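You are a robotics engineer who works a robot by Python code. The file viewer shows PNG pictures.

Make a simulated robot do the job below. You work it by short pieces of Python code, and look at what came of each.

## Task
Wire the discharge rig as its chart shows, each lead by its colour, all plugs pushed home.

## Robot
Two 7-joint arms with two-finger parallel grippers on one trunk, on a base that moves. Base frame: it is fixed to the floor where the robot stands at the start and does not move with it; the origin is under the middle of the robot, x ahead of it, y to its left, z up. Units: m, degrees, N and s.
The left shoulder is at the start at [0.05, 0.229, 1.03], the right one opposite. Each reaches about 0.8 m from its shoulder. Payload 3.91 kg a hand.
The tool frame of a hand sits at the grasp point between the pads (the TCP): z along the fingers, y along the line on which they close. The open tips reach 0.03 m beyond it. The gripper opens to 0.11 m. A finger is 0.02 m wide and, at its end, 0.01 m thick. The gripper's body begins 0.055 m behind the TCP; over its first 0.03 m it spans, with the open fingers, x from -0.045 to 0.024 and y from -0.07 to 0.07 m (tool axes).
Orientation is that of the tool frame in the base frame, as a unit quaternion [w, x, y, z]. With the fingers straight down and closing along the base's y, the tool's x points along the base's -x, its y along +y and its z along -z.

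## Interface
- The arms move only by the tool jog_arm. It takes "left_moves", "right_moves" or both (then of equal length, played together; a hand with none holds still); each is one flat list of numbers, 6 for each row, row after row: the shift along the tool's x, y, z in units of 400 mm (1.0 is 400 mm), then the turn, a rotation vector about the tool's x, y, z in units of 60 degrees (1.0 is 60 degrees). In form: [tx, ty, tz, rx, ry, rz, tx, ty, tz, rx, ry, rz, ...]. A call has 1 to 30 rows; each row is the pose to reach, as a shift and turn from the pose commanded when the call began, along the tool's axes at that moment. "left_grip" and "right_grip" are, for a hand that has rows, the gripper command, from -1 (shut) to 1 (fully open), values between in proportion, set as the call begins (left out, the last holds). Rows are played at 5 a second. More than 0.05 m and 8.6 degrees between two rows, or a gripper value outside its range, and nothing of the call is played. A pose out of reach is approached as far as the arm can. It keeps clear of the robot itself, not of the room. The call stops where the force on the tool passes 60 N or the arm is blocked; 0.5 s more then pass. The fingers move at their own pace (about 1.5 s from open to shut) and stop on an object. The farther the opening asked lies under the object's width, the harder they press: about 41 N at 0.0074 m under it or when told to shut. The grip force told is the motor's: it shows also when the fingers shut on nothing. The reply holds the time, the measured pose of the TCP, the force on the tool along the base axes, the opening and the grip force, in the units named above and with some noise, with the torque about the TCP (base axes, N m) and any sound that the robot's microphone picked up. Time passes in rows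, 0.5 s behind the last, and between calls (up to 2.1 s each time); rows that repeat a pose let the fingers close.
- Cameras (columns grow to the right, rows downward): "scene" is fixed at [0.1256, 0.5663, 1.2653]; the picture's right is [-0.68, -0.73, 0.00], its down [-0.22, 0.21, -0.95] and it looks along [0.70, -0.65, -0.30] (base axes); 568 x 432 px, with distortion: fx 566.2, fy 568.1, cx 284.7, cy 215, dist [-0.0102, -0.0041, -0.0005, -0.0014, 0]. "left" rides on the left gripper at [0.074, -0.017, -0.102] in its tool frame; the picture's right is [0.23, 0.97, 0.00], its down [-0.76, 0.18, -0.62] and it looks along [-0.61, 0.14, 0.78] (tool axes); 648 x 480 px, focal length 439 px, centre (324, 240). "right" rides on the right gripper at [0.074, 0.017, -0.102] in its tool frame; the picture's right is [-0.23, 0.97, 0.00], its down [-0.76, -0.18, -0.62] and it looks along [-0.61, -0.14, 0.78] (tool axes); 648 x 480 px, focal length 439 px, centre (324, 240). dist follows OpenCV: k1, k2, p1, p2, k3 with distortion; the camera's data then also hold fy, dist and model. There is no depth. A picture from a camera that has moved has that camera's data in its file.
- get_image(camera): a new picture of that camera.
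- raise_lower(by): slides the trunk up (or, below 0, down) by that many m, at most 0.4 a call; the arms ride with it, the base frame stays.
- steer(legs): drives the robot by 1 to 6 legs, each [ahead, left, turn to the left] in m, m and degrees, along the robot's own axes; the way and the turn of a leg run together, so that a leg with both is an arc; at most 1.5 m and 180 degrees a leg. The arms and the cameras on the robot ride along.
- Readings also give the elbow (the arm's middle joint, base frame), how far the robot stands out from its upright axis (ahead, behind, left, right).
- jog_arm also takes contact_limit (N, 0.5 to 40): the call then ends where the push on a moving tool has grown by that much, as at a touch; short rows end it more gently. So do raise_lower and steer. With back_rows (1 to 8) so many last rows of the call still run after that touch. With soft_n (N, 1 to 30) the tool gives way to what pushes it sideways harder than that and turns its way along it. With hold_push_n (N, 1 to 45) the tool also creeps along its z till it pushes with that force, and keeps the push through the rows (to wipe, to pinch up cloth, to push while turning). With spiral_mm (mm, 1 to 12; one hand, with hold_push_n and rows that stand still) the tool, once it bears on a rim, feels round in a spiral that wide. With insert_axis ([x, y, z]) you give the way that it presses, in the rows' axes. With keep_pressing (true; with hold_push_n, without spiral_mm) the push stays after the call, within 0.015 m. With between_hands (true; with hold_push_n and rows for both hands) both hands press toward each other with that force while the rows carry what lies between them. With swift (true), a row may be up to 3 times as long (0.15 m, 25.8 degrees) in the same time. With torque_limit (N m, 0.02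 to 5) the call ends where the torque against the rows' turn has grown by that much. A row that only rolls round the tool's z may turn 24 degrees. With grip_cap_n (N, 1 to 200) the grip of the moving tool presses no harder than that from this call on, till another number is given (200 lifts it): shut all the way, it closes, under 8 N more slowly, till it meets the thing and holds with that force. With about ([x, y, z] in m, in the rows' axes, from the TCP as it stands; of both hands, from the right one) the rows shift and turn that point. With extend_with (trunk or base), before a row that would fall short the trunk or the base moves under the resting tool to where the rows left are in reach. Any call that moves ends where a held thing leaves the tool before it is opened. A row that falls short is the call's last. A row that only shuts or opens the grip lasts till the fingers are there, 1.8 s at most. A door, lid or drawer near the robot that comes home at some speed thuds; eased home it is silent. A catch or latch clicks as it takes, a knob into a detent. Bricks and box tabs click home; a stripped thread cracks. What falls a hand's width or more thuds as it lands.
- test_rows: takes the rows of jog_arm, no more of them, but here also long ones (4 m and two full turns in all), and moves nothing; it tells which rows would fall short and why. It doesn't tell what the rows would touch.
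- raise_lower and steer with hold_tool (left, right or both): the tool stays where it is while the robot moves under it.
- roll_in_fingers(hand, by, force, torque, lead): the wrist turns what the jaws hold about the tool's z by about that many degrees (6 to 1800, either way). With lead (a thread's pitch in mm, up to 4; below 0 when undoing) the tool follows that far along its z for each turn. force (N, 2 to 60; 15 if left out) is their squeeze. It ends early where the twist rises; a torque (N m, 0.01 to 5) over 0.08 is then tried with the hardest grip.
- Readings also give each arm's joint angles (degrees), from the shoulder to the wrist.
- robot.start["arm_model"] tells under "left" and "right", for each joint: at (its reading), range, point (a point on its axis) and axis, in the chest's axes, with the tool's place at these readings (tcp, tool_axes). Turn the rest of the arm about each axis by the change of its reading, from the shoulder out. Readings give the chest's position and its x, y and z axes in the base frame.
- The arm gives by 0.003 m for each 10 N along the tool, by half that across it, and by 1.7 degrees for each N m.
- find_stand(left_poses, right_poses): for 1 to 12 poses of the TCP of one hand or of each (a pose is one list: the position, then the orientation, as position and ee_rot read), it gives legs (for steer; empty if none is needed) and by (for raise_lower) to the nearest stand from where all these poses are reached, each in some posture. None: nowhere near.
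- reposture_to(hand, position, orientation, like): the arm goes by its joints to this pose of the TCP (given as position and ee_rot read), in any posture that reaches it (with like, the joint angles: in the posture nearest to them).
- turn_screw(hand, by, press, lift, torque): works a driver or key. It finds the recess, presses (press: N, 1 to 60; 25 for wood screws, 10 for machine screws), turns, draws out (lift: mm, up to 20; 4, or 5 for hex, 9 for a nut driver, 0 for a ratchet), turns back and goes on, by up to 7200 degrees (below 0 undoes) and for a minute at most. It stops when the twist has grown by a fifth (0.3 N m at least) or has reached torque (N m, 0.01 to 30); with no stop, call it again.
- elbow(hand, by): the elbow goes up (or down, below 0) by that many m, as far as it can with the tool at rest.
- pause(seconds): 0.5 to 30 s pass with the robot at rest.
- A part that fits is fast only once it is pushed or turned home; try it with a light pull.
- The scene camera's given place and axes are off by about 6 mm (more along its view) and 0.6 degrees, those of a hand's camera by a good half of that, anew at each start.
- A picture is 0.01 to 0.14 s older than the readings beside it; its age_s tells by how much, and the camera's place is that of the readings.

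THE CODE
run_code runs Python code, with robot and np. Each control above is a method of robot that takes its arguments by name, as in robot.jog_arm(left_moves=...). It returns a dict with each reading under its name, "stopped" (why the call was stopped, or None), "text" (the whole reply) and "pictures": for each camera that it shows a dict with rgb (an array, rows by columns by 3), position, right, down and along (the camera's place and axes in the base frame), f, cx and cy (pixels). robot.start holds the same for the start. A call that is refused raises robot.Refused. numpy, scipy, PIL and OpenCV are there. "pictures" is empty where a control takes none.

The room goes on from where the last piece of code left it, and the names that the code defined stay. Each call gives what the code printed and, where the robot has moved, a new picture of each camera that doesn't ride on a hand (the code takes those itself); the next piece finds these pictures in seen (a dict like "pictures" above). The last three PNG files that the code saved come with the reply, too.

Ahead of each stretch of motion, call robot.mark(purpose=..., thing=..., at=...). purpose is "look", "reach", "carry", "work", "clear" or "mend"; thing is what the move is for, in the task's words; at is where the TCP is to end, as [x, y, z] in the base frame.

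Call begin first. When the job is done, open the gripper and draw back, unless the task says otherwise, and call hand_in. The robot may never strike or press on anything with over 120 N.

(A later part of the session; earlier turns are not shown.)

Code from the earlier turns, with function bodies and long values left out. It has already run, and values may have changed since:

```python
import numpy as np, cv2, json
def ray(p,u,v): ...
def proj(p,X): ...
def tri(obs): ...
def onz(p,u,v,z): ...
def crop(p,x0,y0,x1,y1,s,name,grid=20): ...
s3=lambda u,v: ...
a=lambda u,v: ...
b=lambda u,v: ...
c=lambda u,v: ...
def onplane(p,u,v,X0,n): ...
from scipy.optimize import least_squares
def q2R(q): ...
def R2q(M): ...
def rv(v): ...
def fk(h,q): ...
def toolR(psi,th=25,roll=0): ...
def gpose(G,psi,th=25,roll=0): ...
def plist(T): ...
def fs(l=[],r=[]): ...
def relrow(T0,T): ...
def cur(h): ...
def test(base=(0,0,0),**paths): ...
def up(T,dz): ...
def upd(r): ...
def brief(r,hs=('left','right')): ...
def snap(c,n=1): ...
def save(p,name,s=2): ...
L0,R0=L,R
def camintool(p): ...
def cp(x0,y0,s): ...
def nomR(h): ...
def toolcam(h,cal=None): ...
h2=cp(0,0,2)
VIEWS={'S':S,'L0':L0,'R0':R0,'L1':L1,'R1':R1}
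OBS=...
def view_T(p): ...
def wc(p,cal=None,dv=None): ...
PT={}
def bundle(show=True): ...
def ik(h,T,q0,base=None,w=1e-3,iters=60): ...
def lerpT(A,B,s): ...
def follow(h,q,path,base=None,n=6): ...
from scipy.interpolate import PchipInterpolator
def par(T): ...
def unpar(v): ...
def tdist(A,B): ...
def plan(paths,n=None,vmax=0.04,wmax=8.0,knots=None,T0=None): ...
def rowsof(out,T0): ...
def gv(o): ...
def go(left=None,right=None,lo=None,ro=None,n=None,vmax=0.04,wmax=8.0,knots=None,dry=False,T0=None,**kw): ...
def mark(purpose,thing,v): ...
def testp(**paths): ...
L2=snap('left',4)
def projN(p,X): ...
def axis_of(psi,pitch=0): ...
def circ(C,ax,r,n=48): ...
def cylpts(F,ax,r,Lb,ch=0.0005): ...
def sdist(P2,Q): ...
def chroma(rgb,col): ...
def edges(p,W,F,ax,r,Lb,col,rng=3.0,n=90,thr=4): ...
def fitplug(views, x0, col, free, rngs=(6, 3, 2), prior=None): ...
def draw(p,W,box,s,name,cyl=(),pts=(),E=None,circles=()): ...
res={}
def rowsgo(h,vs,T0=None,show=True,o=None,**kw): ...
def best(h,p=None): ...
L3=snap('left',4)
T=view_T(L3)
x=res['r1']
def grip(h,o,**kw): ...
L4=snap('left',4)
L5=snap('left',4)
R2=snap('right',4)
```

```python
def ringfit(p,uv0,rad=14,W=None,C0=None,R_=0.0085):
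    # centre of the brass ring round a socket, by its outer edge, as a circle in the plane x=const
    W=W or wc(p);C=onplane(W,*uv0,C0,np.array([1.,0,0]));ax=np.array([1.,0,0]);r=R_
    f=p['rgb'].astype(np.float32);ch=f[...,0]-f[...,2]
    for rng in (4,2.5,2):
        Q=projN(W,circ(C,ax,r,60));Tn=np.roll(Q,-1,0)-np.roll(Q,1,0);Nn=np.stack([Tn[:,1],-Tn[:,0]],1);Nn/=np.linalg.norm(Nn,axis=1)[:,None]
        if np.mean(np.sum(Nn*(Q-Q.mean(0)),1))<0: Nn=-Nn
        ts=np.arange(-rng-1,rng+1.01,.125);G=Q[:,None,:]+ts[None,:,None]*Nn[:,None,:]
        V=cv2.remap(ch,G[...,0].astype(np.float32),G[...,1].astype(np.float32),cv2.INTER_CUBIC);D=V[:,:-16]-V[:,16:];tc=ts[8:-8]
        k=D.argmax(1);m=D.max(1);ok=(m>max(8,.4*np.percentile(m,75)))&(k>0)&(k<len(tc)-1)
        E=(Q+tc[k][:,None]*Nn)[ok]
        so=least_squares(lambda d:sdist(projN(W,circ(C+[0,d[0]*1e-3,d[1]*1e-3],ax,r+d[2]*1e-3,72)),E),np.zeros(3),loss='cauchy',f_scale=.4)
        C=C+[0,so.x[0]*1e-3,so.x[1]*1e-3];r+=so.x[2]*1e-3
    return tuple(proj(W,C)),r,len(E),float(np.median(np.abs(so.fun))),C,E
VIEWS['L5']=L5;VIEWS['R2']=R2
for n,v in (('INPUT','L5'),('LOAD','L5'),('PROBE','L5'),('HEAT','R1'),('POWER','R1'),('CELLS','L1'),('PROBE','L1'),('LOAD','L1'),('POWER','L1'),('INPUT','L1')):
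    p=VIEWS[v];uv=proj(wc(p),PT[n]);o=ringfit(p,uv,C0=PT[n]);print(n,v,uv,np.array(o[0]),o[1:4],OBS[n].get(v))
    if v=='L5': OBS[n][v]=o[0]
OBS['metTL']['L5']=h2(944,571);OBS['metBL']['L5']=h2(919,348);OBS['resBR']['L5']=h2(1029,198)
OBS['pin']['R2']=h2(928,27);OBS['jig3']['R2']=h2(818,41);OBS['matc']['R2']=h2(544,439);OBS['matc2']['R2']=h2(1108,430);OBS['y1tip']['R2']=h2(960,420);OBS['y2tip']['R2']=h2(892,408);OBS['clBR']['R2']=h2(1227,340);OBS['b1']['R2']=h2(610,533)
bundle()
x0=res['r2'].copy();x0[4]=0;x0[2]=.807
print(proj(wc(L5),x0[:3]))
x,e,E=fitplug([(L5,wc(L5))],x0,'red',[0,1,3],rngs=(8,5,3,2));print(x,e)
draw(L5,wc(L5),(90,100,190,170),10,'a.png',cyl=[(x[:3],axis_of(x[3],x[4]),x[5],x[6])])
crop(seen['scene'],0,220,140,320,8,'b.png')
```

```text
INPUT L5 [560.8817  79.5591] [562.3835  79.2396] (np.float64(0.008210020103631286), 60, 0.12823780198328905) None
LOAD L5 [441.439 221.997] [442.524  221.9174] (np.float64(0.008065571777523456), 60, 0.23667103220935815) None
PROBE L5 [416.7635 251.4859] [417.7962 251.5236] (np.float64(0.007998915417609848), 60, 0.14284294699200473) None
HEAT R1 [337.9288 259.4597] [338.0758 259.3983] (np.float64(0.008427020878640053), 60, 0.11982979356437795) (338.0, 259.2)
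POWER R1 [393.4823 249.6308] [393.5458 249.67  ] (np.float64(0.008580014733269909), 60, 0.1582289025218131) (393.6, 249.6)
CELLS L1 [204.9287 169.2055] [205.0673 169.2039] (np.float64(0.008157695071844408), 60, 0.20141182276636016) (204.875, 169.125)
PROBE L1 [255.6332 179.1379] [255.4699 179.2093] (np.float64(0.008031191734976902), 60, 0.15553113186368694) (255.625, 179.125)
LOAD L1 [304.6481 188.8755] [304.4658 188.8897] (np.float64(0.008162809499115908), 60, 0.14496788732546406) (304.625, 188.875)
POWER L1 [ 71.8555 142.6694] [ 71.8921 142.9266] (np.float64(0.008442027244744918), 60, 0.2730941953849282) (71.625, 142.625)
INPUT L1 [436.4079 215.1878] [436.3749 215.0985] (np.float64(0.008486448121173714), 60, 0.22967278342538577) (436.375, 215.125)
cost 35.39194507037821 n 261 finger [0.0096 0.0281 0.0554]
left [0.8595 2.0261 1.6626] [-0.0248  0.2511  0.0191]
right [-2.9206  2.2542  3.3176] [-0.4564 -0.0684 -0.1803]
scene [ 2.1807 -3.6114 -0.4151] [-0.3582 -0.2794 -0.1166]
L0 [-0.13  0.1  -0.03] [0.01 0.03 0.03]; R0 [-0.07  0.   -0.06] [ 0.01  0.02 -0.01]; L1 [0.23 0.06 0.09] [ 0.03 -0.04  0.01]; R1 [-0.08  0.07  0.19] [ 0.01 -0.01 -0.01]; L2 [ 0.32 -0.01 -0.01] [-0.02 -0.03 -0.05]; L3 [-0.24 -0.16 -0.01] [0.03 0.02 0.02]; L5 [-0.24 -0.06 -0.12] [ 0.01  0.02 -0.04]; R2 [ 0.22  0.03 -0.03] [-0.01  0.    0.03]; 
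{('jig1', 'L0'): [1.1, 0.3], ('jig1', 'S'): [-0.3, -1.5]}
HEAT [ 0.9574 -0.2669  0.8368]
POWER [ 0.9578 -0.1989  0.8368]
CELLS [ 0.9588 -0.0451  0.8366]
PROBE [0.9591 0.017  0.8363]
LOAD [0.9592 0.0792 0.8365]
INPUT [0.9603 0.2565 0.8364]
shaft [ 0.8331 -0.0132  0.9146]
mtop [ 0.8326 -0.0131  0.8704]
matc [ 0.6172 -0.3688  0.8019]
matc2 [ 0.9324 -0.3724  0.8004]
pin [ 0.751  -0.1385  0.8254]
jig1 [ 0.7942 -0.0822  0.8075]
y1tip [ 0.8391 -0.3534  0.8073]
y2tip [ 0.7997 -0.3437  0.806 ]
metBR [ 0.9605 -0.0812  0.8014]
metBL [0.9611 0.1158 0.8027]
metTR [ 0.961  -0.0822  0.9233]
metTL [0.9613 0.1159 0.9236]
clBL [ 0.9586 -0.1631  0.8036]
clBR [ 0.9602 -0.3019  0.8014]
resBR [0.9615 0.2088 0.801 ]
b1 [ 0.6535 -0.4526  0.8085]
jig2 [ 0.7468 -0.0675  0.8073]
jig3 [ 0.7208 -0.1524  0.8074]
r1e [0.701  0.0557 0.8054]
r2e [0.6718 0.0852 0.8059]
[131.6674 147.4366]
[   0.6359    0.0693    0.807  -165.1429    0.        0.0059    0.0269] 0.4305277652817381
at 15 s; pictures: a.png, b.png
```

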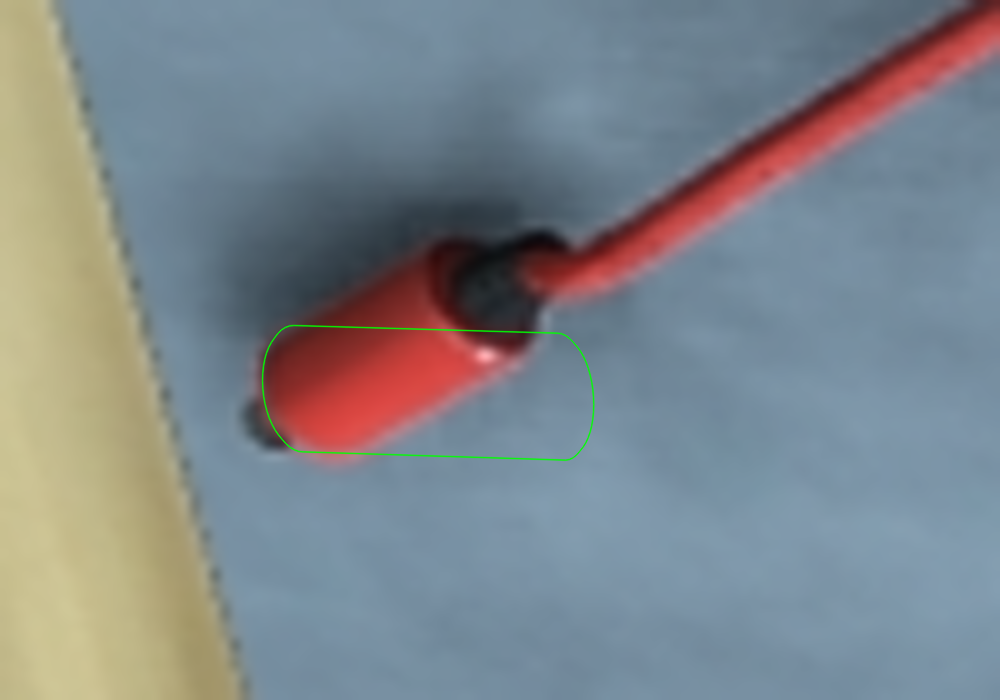

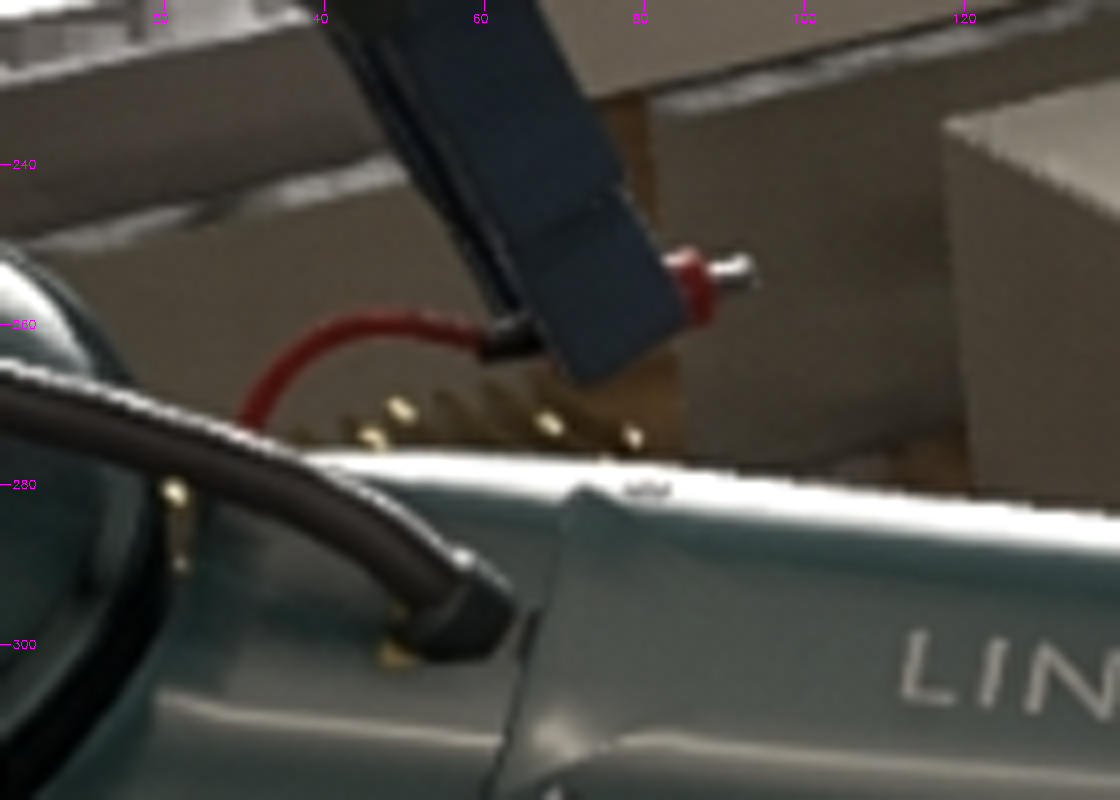

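```python
def guess(W,uvF,uvB,z,r=.006,Lb=.0265):
    F=onz(W,*uvF,z);B=onz(W,*uvB,z);return np.array([*F,np.degrees(np.arctan2(*(F-B)[[1,0]])),0,r,Lb])
k=cp(90,100,10)
x,e,E=fitplug([(L5,wc(L5))],guess(wc(L5),k(310,400),k(485,295),.8068),'red',[0,1,3],rngs=(4,3,2));print(x,e);xr2=x
S5=snap('scene',6);T=view_T(L5)
def tow(T,pt,at): 
    ax=T[1]@at;return np.array([*(T[0]+T[1]@pt),np.degrees(np.arctan2(ax[1],ax[0])),np.degrees(np.arcsin(ax[2]/np.linalg.norm(ax)))])
xx=np.array([*tow(T,np.array([-0.0172,-0.0002,0.0319]),np.array([-.94,0,.342])),.006,.0265]);ax=axis_of(xx[3],xx[4])
draw(S5,wc(S5),(40,225,120,285),12,'a.png',cyl=[(xx[:3],ax,.006,.0265),(xx[:3]+.009*ax,ax,.00275,.009)],pts=[T[0]+T[1]@[sx*.01,.016,.028] for sx in(-1,1)])
ax=axis_of(xr2[3]);g=np.array([*(xr2[:3]-.016*ax),xr2[3],20,0]);g[2]=.805;print(g)
mark('reach','red lead, second plug',g)
r=go(right=[g+[0,0,.045,0,0,0]],vmax=0.03)
R3=snap('right',4);L6=snap('left',4);save(R3,'b.png');save(L6,'c.png')
```

```text
[   0.6376    0.0681    0.8068 -133.688     0.        0.006     0.0265] 0.1511184290907579
[   0.6486    0.0796    0.805  -133.688    20.        0.    ]
t=17.9 stopped=None
 right p=[0.6551, 0.0858, 0.879] F=[-0.3, -0.1, -0.5] T=[-0.02, 0.01, 0.01] open=0.0335 grip=0.1 q=[122.7, -14.9, -118.0, 83.1, -38.8, 80.0, 29.8] elbow=[0.6339, -0.133, 1.1823]
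 >> right joints allow a turn about the tool's z of: [50.0, -220.0]
  G right [   0.6486    0.079     0.8526 -133.7414   19.6594    0.0065] aim [   0.6486    0.0796    0.85   -133.688    20.        0.    ]
at 18 s; pictures: scene, a.png, b.png, c.png
```

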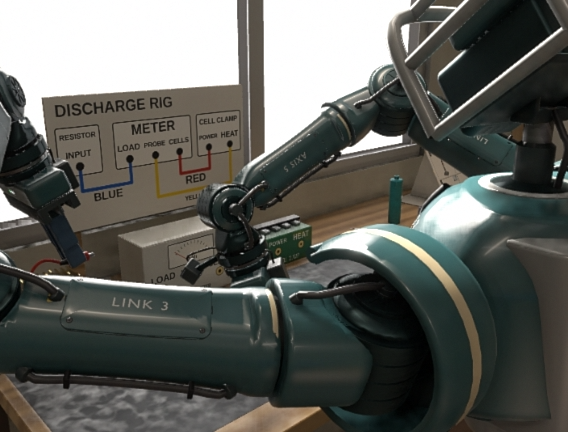

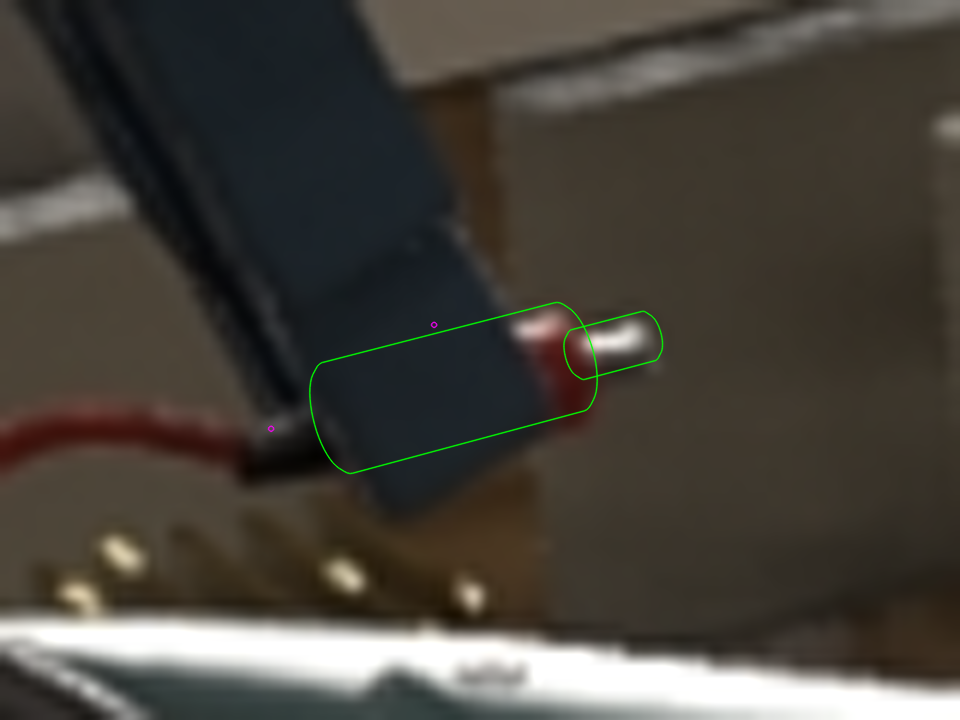

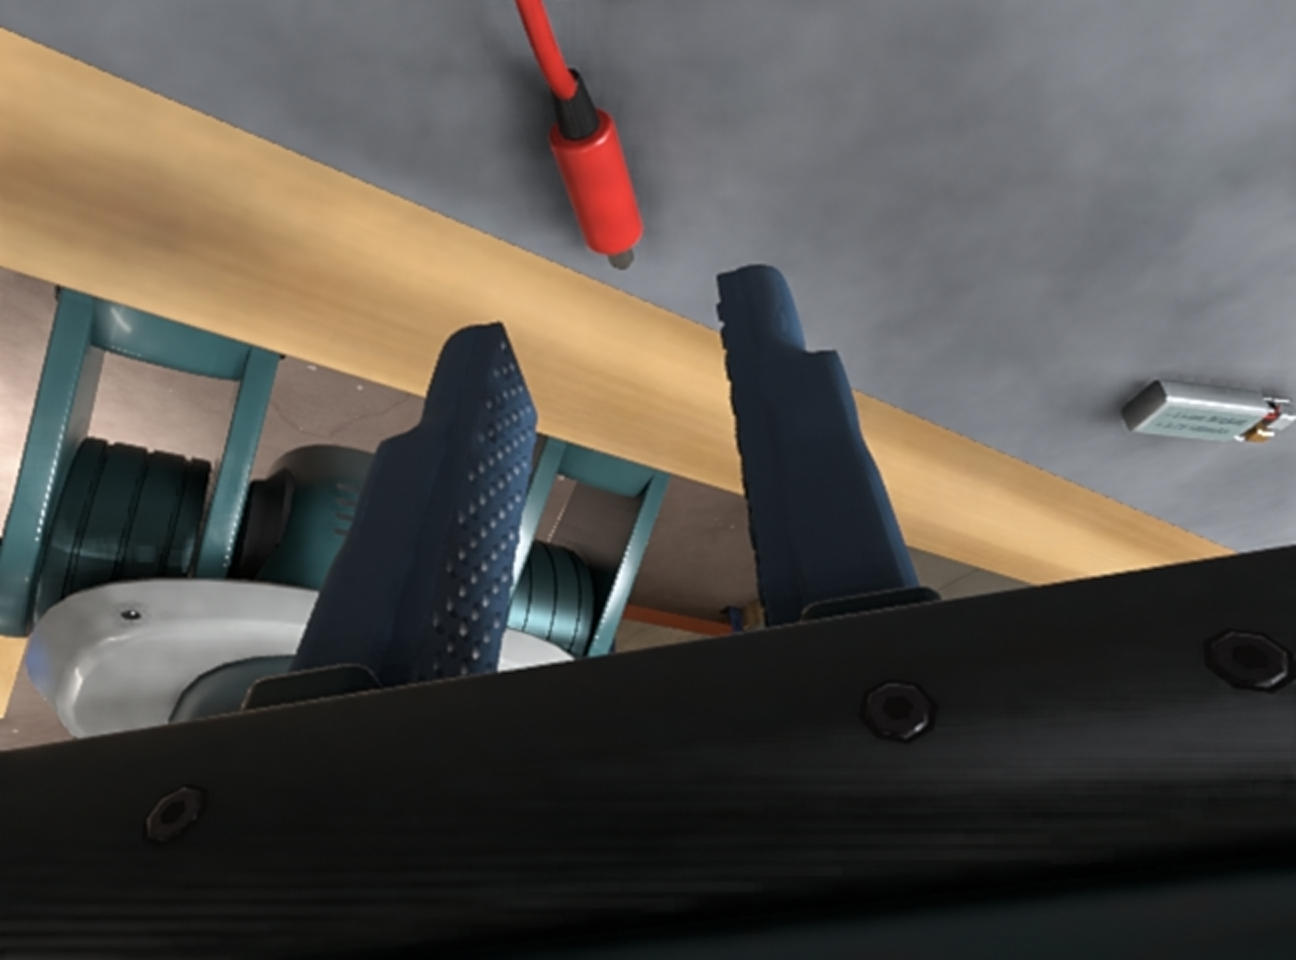

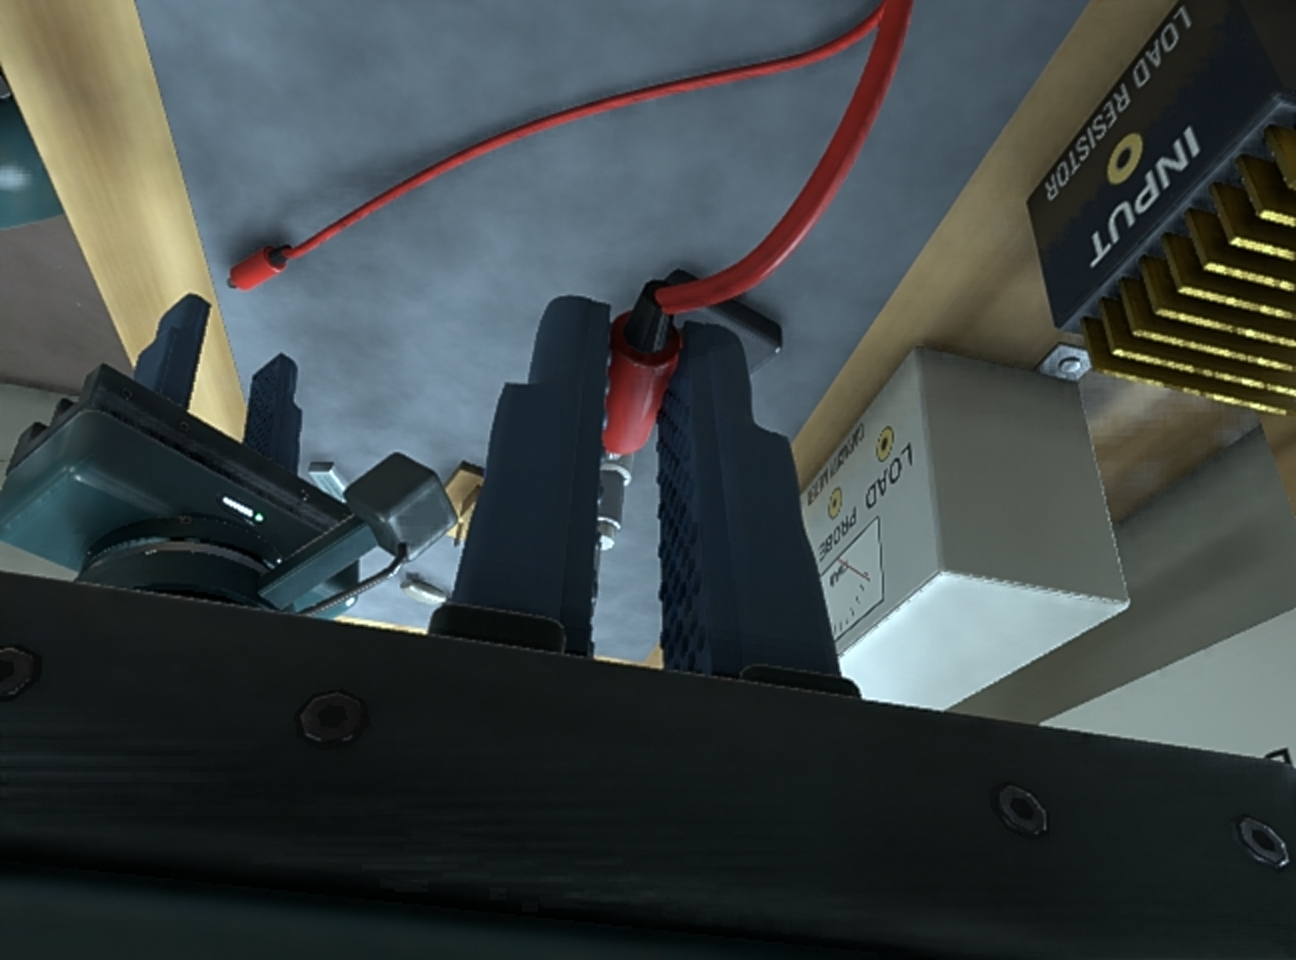

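```python
x,e,E=fitplug([(R3,wc(R3))],guess(wc(R3),h2(615,235),h2(581,140),.8068),'red',[0,1,3],rngs=(6,4,3,2));print(x,e)
x2,e,E=fitplug([(R3,wc(R3)),(L6,wc(L6))],x,'red',[0,1,2,3],rngs=(4,3,2));print(x2,e)
def descend(h,x,p,back=.016,zg=.805,th=20,n=6):
    T0=view_T(p);v0=par(T0);g=np.array([*(x[:3]-back*axis_of(x[3])),x[3],th,0]);g[2]=zg;print('from',v0,'to',g)
    ss=1-(1-np.linspace(0,1,n+1)[1:])**2
    return rowsgo(h,[v0+(g-v0)*s for s in ss],T0)
r=descend('right',x,R3,zg=.8053)
R4=snap('right',4);L7=snap('left',4);print(par(view_T(R4)))
x3,e,E=fitplug([(R4,wc(R4))],x,'red',[0,1,3],rngs=(6,4,3,2));print(x3,e)
T=view_T(R4);print('front in tool',T[1].T@(x3[:3]-T[0]),'axis',T[1].T@axis_of(x3[3],x3[4]))
draw(R4,wc(R4),(190,90,440,280),5,'a.png',cyl=[(x3[:3],axis_of(x3[3]),x3[5],x3[6])])
crop(L7,40,90,240,260,6,'b.png')
```

```text
[   0.636     0.0688    0.8068 -133.883     0.        0.006     0.0265] 0.3181318456186375
[   0.6374    0.0698    0.8087 -133.9536    0.        0.006     0.0265] 0.20118758614344756
from [   0.6491    0.0792    0.8528 -133.667    19.6472   -0.1188] to [   0.6471    0.0803    0.8053 -133.883    20.        0.    ]
t=19.3 stopped=None
 right p=[0.6528, 0.0863, 0.832] F=[-0.2, 0.1, 4.8] T=[0.07, 0.07, 0.02] open=0.0335 grip=0.1 q=[112.6, -14.7, -116.7, 82.9, -48.5, 79.5, 34.6] elbow=[0.6572, -0.1331, 1.1363]
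 >> right joints allow a turn about the tool's z of: [70.0, -220.0]
  G [   0.6462    0.0793    0.8057 -133.5695   20.2182   -0.101 ] aim [   0.6471    0.0803    0.8053 -133.883    20.        0.    ]
[   0.6467    0.0797    0.8059 -133.6469   20.2551   -0.1047]
[   0.6361    0.0684    0.8068 -133.484     0.        0.006     0.0265] 0.425761556819225
front in tool [-0.0148  0.0001  0.0325] axis [-0.9382  0.0028  0.3462]
at 19 s; pictures: scene, a.png, b.png
```

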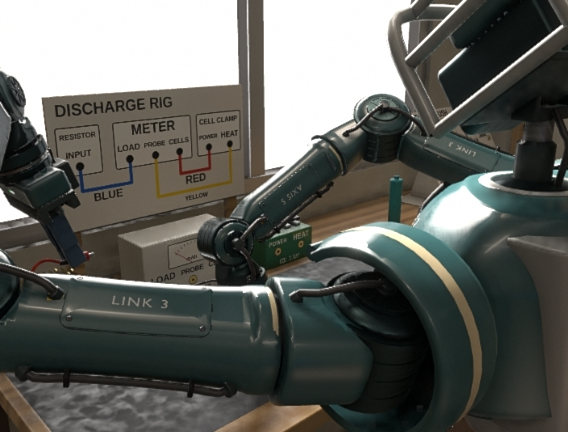

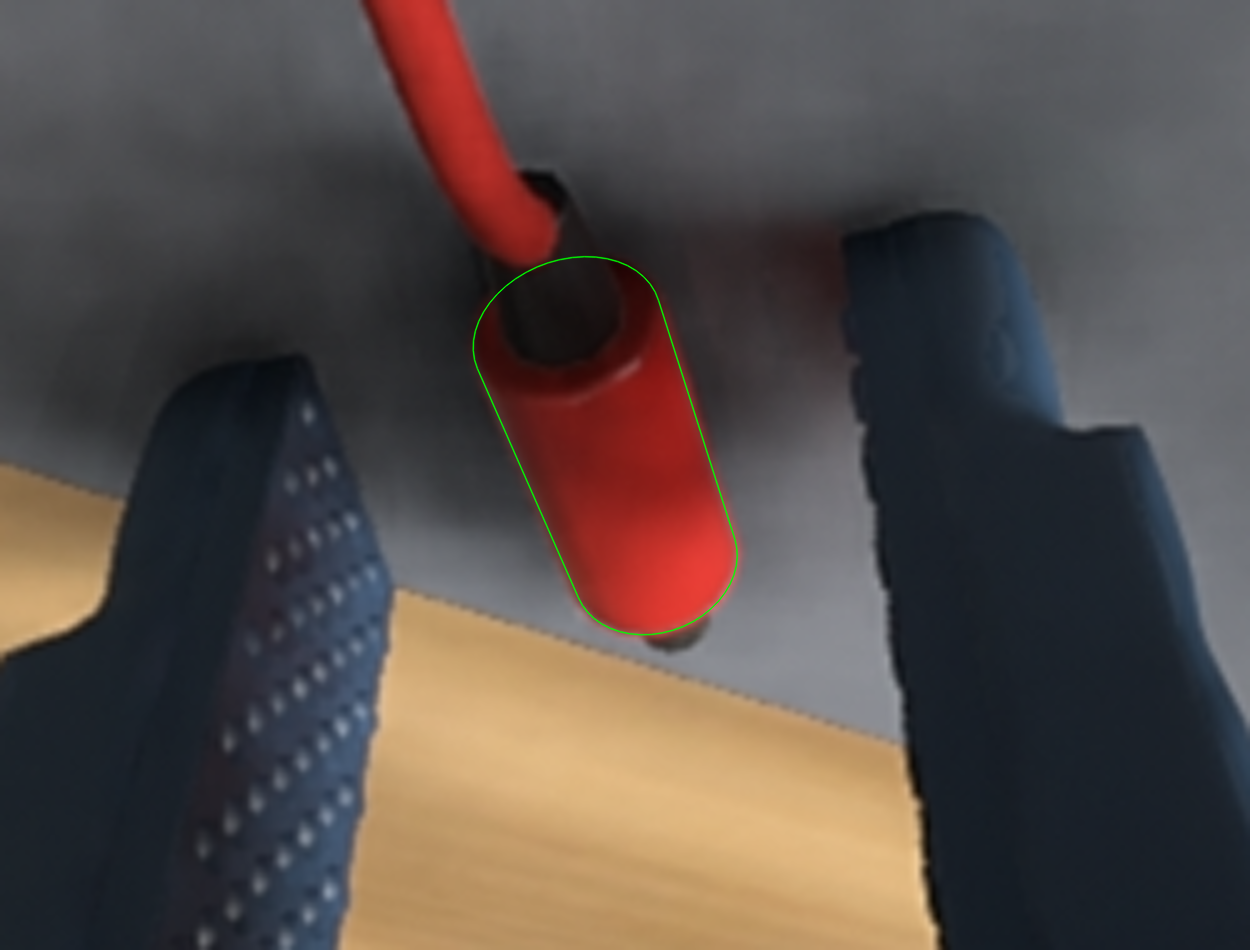

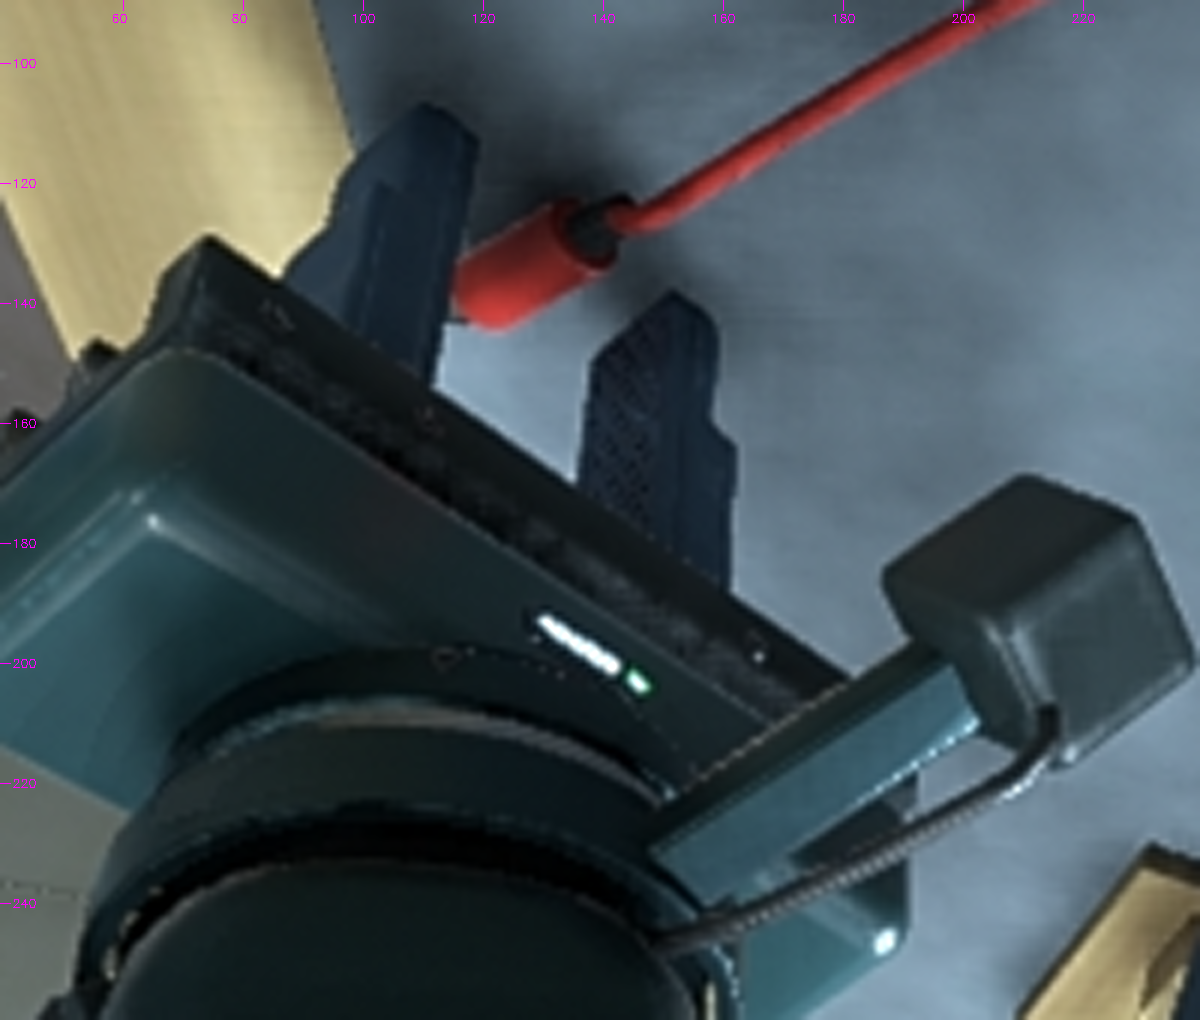

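```python
T=cur('right');d=list(T[1].T@np.array([0,0,.002])/.4)+[0,0,0]
r=upd(robot.jog_arm(right_moves=[float(v) for v in d]*3,right_grip=-1));brief(r,['right'])
R5=snap('right',4);L8=snap('left',4);print(par(view_T(R5)))
crop(R5,190,90,440,280,5,'a.png');crop(L8,40,90,240,260,6,'b.png')
```

```text
t=20.0 stopped=None
 right p=[0.6527, 0.0865, 0.832] F=[0.6, 0.0, -0.1] T=[0.0, 0.04, 0.0] open=0.0109 grip=40.9 q=[112.7, -14.7, -116.6, 82.9, -48.4, 79.5, 34.6] elbow=[0.6572, -0.1331, 1.1363]
 >> right joints allow a turn about the tool's z of: [70.0, -220.0]
[   0.6465    0.0798    0.8059 -133.6489   20.247    -0.0509]
at 20 s; pictures: scene, a.png, b.png
```

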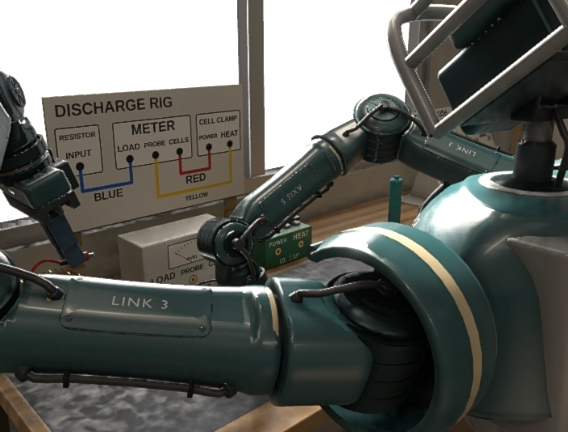

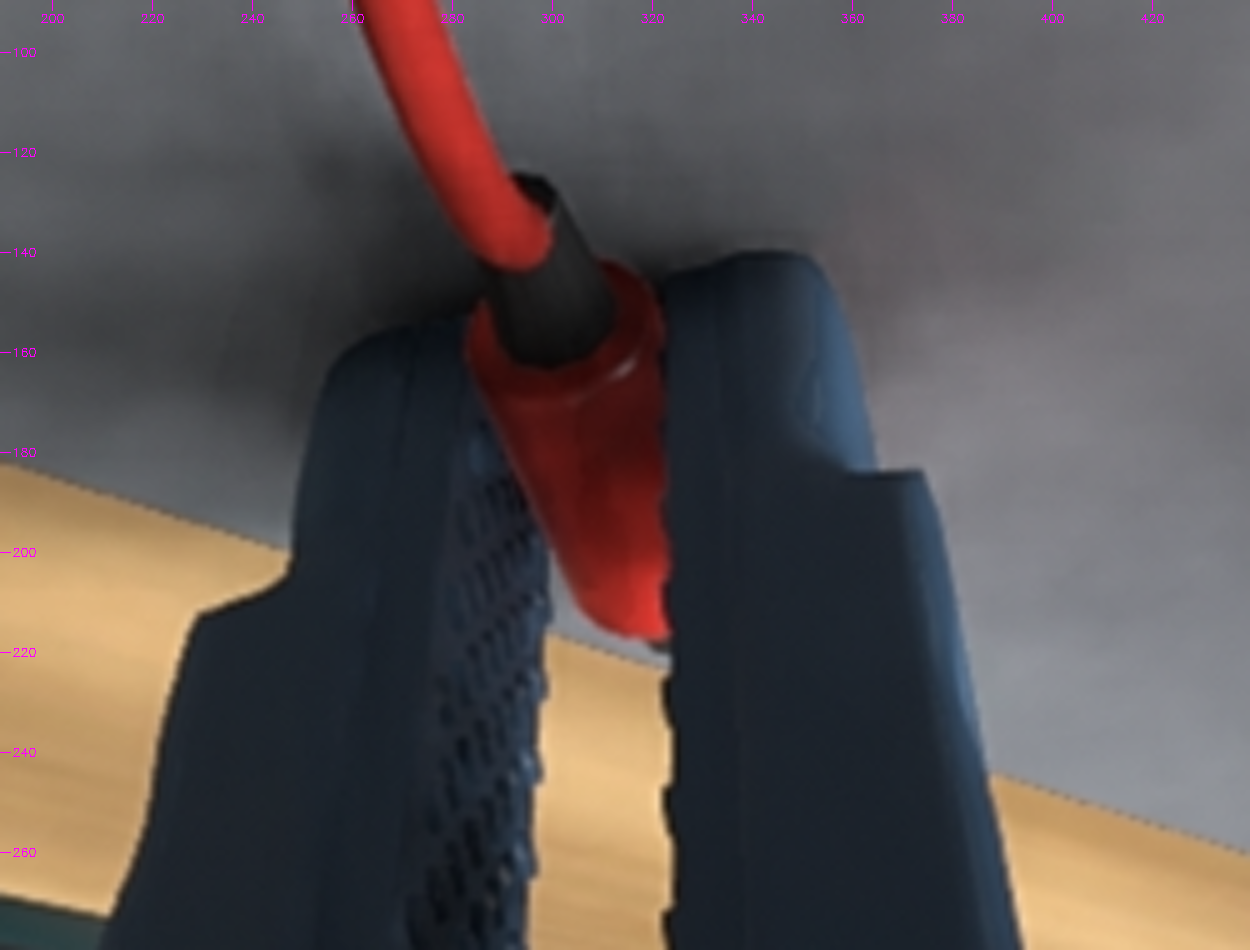

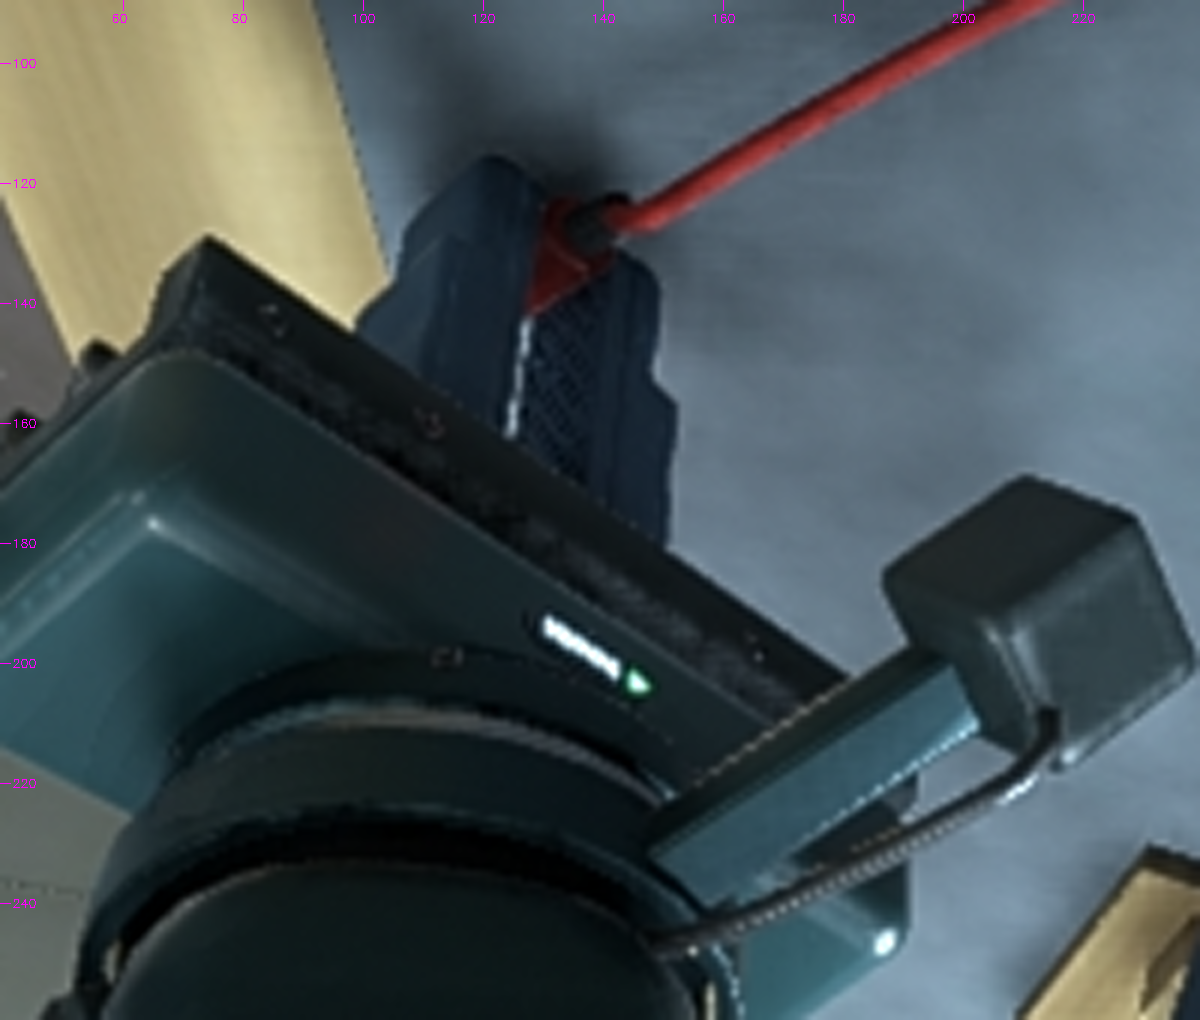

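```python
def dens(P_,n=200):
    P_=np.array(P_,float);s=np.concatenate([[0],np.cumsum(np.linalg.norm(np.diff(P_,axis=0),axis=1))]);return PchipInterpolator(s,P_)(np.linspace(0,s[-1],n))
k=cp(0,220,8);WS=wc(S5);WL=wc(L5);T=view_T(L5);v=par(T)
cl=dens([h2(*u) for u in[(660,298),(720,289),(770,256),(822,195),(868,100),(900,5)]])
Rz=rv([0,0,np.radians(v[3])])
for u in [(480,350),(430,332),(380,322),(320,335),(280,370),(250,420)]:
    o=[tri([(WS,*k(*u)),(WL,*q)]) for q in cl];i=int(np.argmin([e[0]+1e-3*abs(X[2]-1)*100 for X,e in o]));print(u,i,Rz.T@(o[i][0]-v[:3]),o[i][1])
```

```text
(480, 350) 23 [-0.0161  0.0077 -0.0034] [0.0, 0.0]
(430, 332) 35 [-0.0228  0.0095  0.001 ] [0.0, 0.0]
(380, 322) 49 [-0.0297  0.0111  0.004 ] [0.0, 0.0]
(320, 335) 79 [-0.0378  0.0146  0.003 ] [0.1, 0.1]
(280, 370) 111 [-0.0434  0.0176 -0.0021] [0.0, 0.0]
(250, 420) 144 [-0.0481  0.0199 -0.0098] [0.0, 0.0]
at 20 s; pictures: none, as the robot has not moved
```

```python
def inhand(p,x):
    T=view_T(p);return T[1].T@(x[:3]-T[0]),T[1].T@axis_of(x[3],x[4])
HELD={'left':(np.array([-0.0172,-0.0002,0.0319]),np.array([-np.cos(np.radians(19.7)),0,np.sin(np.radians(19.7))])),'right':(np.array([-0.0148,0.0,0.0325]),np.array([-0.9382,0,0.3462]))}
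mark('carry','red lead',[.925,-.045,.8345,0,20,0])
r=go(left=[[.785,.29,1.04,-82,20,0],[.74,.16,1.11,-48,20,0],[.79,-.09,1.10,-10,20,0]],right=[[.65,.065,.92,-126,20,0],[.66,-.10,1.08,-80,20,0],[.74,-.37,1.10,-35,20,0]],knots={'left':[.22,.58,1],'right':[.22,.58,1]},n=26)
if r:
    L9=snap('left',4);R6=snap('right',4);save(L9,'a.png');save(R6,'b.png')
```

```text
t=25.8 stopped=None
 left p=[0.7793, -0.0885, 1.1236] F=[-0.1, 0.0, -0.3] T=[0.02, -0.01, 0.01] open=0.0108 grip=41.1 q=[130.3, -1.9, -91.7, 68.0, 111.2, -92.3, 61.2] elbow=[0.6194, 0.1959, 1.2313]
 right p=[0.732, -0.3632, 1.1264] F=[0.0, 0.1, 0.4] T=[-0.01, -0.01, 0.03] open=0.0108 grip=41.3 q=[145.1, 62.3, -106.0, 101.7, -78.4, 111.4, -109.8] elbow=[0.476, -0.496, 1.1587]
 >> left joints allow a turn about the tool's z of: [230.0, -130.0]
 >> right joints allow a turn about the tool's z of: [280.0, -60.0]
  G left [  0.7887  -0.0901   1.0973 -10.3362  19.873   -0.1804] aim [  0.79  -0.09   1.1  -10.    20.     0.  ]
  G right [  0.7398  -0.3687   1.1001 -35.2266  19.9541   0.0684] aim [  0.74  -0.37   1.1  -35.    20.     0.  ]
at 26 s; pictures: scene, a.png, b.png
```

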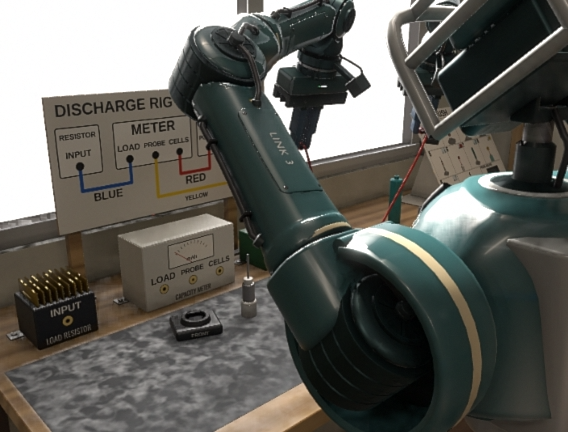

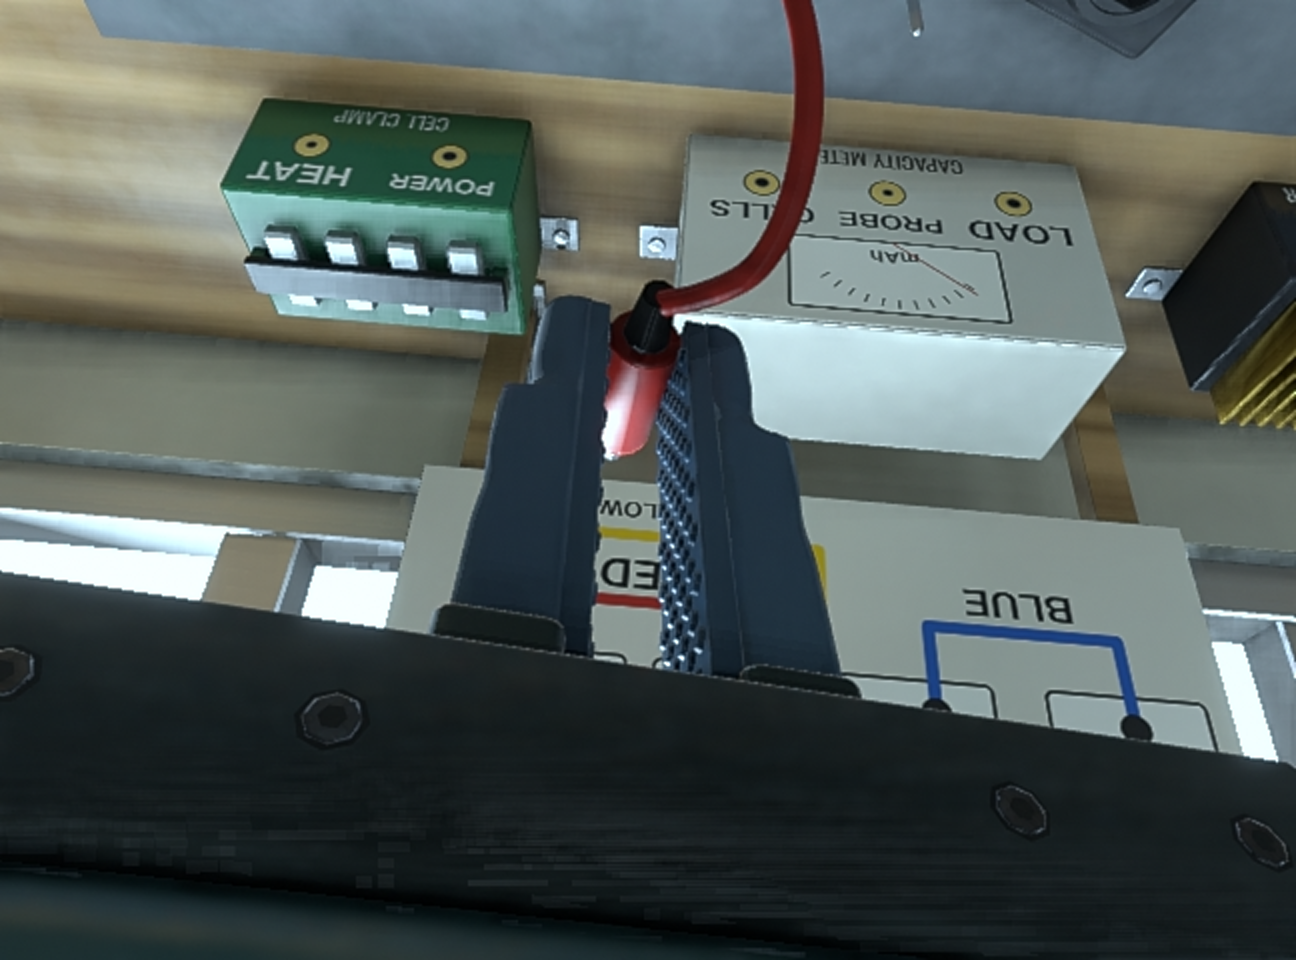

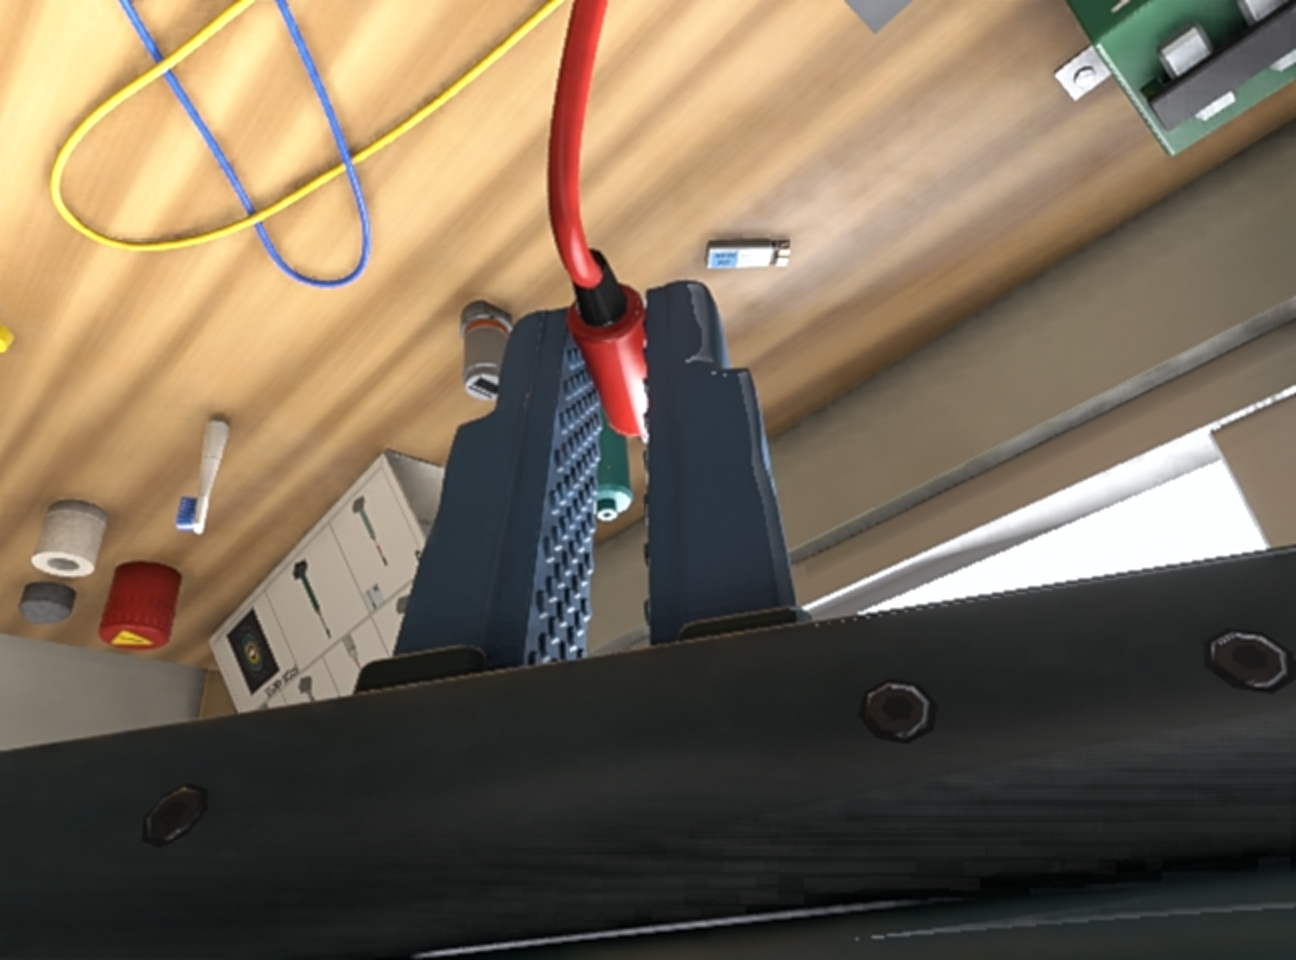

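```python
crop(R6,20,0,220,160,6,'c.png')
r=go(left=[[.875,-.10,1.04,-2,20,0],[.915,-.095,.93,0,20,0],[.918,-.085,.865,0,20,0]],right=[[.83,-.39,1.08,-35,20,0],[.86,-.41,1.01,-35,20,0],[.86,-.41,.97,-35,20,0]],knots={'left':[.4,.78,1],'right':[.4,.78,1]},vmax=.022)
if r:
    L10=snap('left',4);R7=snap('right',4);save(L10,'a.png');save(R7,'b.png')
```

```text
t=29.5 stopped=None
 left p=[0.9092, -0.0853, 0.8931] F=[-0.1, 0.3, 0.3] T=[-0.02, -0.03, -0.01] open=0.0108 grip=40.7 q=[105.3, -8.5, -108.9, 55.3, 96.6, -72.5, 63.6] elbow=[0.6759, 0.1645, 1.1048]
 right p=[0.8518, -0.4057, 0.9985] F=[0.0, -0.1, -0.2] T=[0.01, 0.07, 0.02] open=0.0108 grip=40.7 q=[126.2, 59.1, -113.9, 89.0, -89.8, 88.5, -118.9] elbow=[0.5263, -0.4843, 1.1238]
 >> left joints allow a turn about the tool's z of: [230.0, -110.0]
 >> right joints allow a turn about the tool's z of: [290.0, -50.0]
  G left [ 0.9188 -0.0853  0.8668 -0.0929 20.0358 -0.1327] aim [ 0.918 -0.085  0.865  0.    20.     0.   ]
  G right [  0.8597  -0.4111   0.9722 -34.9675  20.0057  -0.143 ] aim [  0.86  -0.41   0.97 -35.    20.     0.  ]
at 29 s; pictures: scene, c.png, a.png, b.png
```

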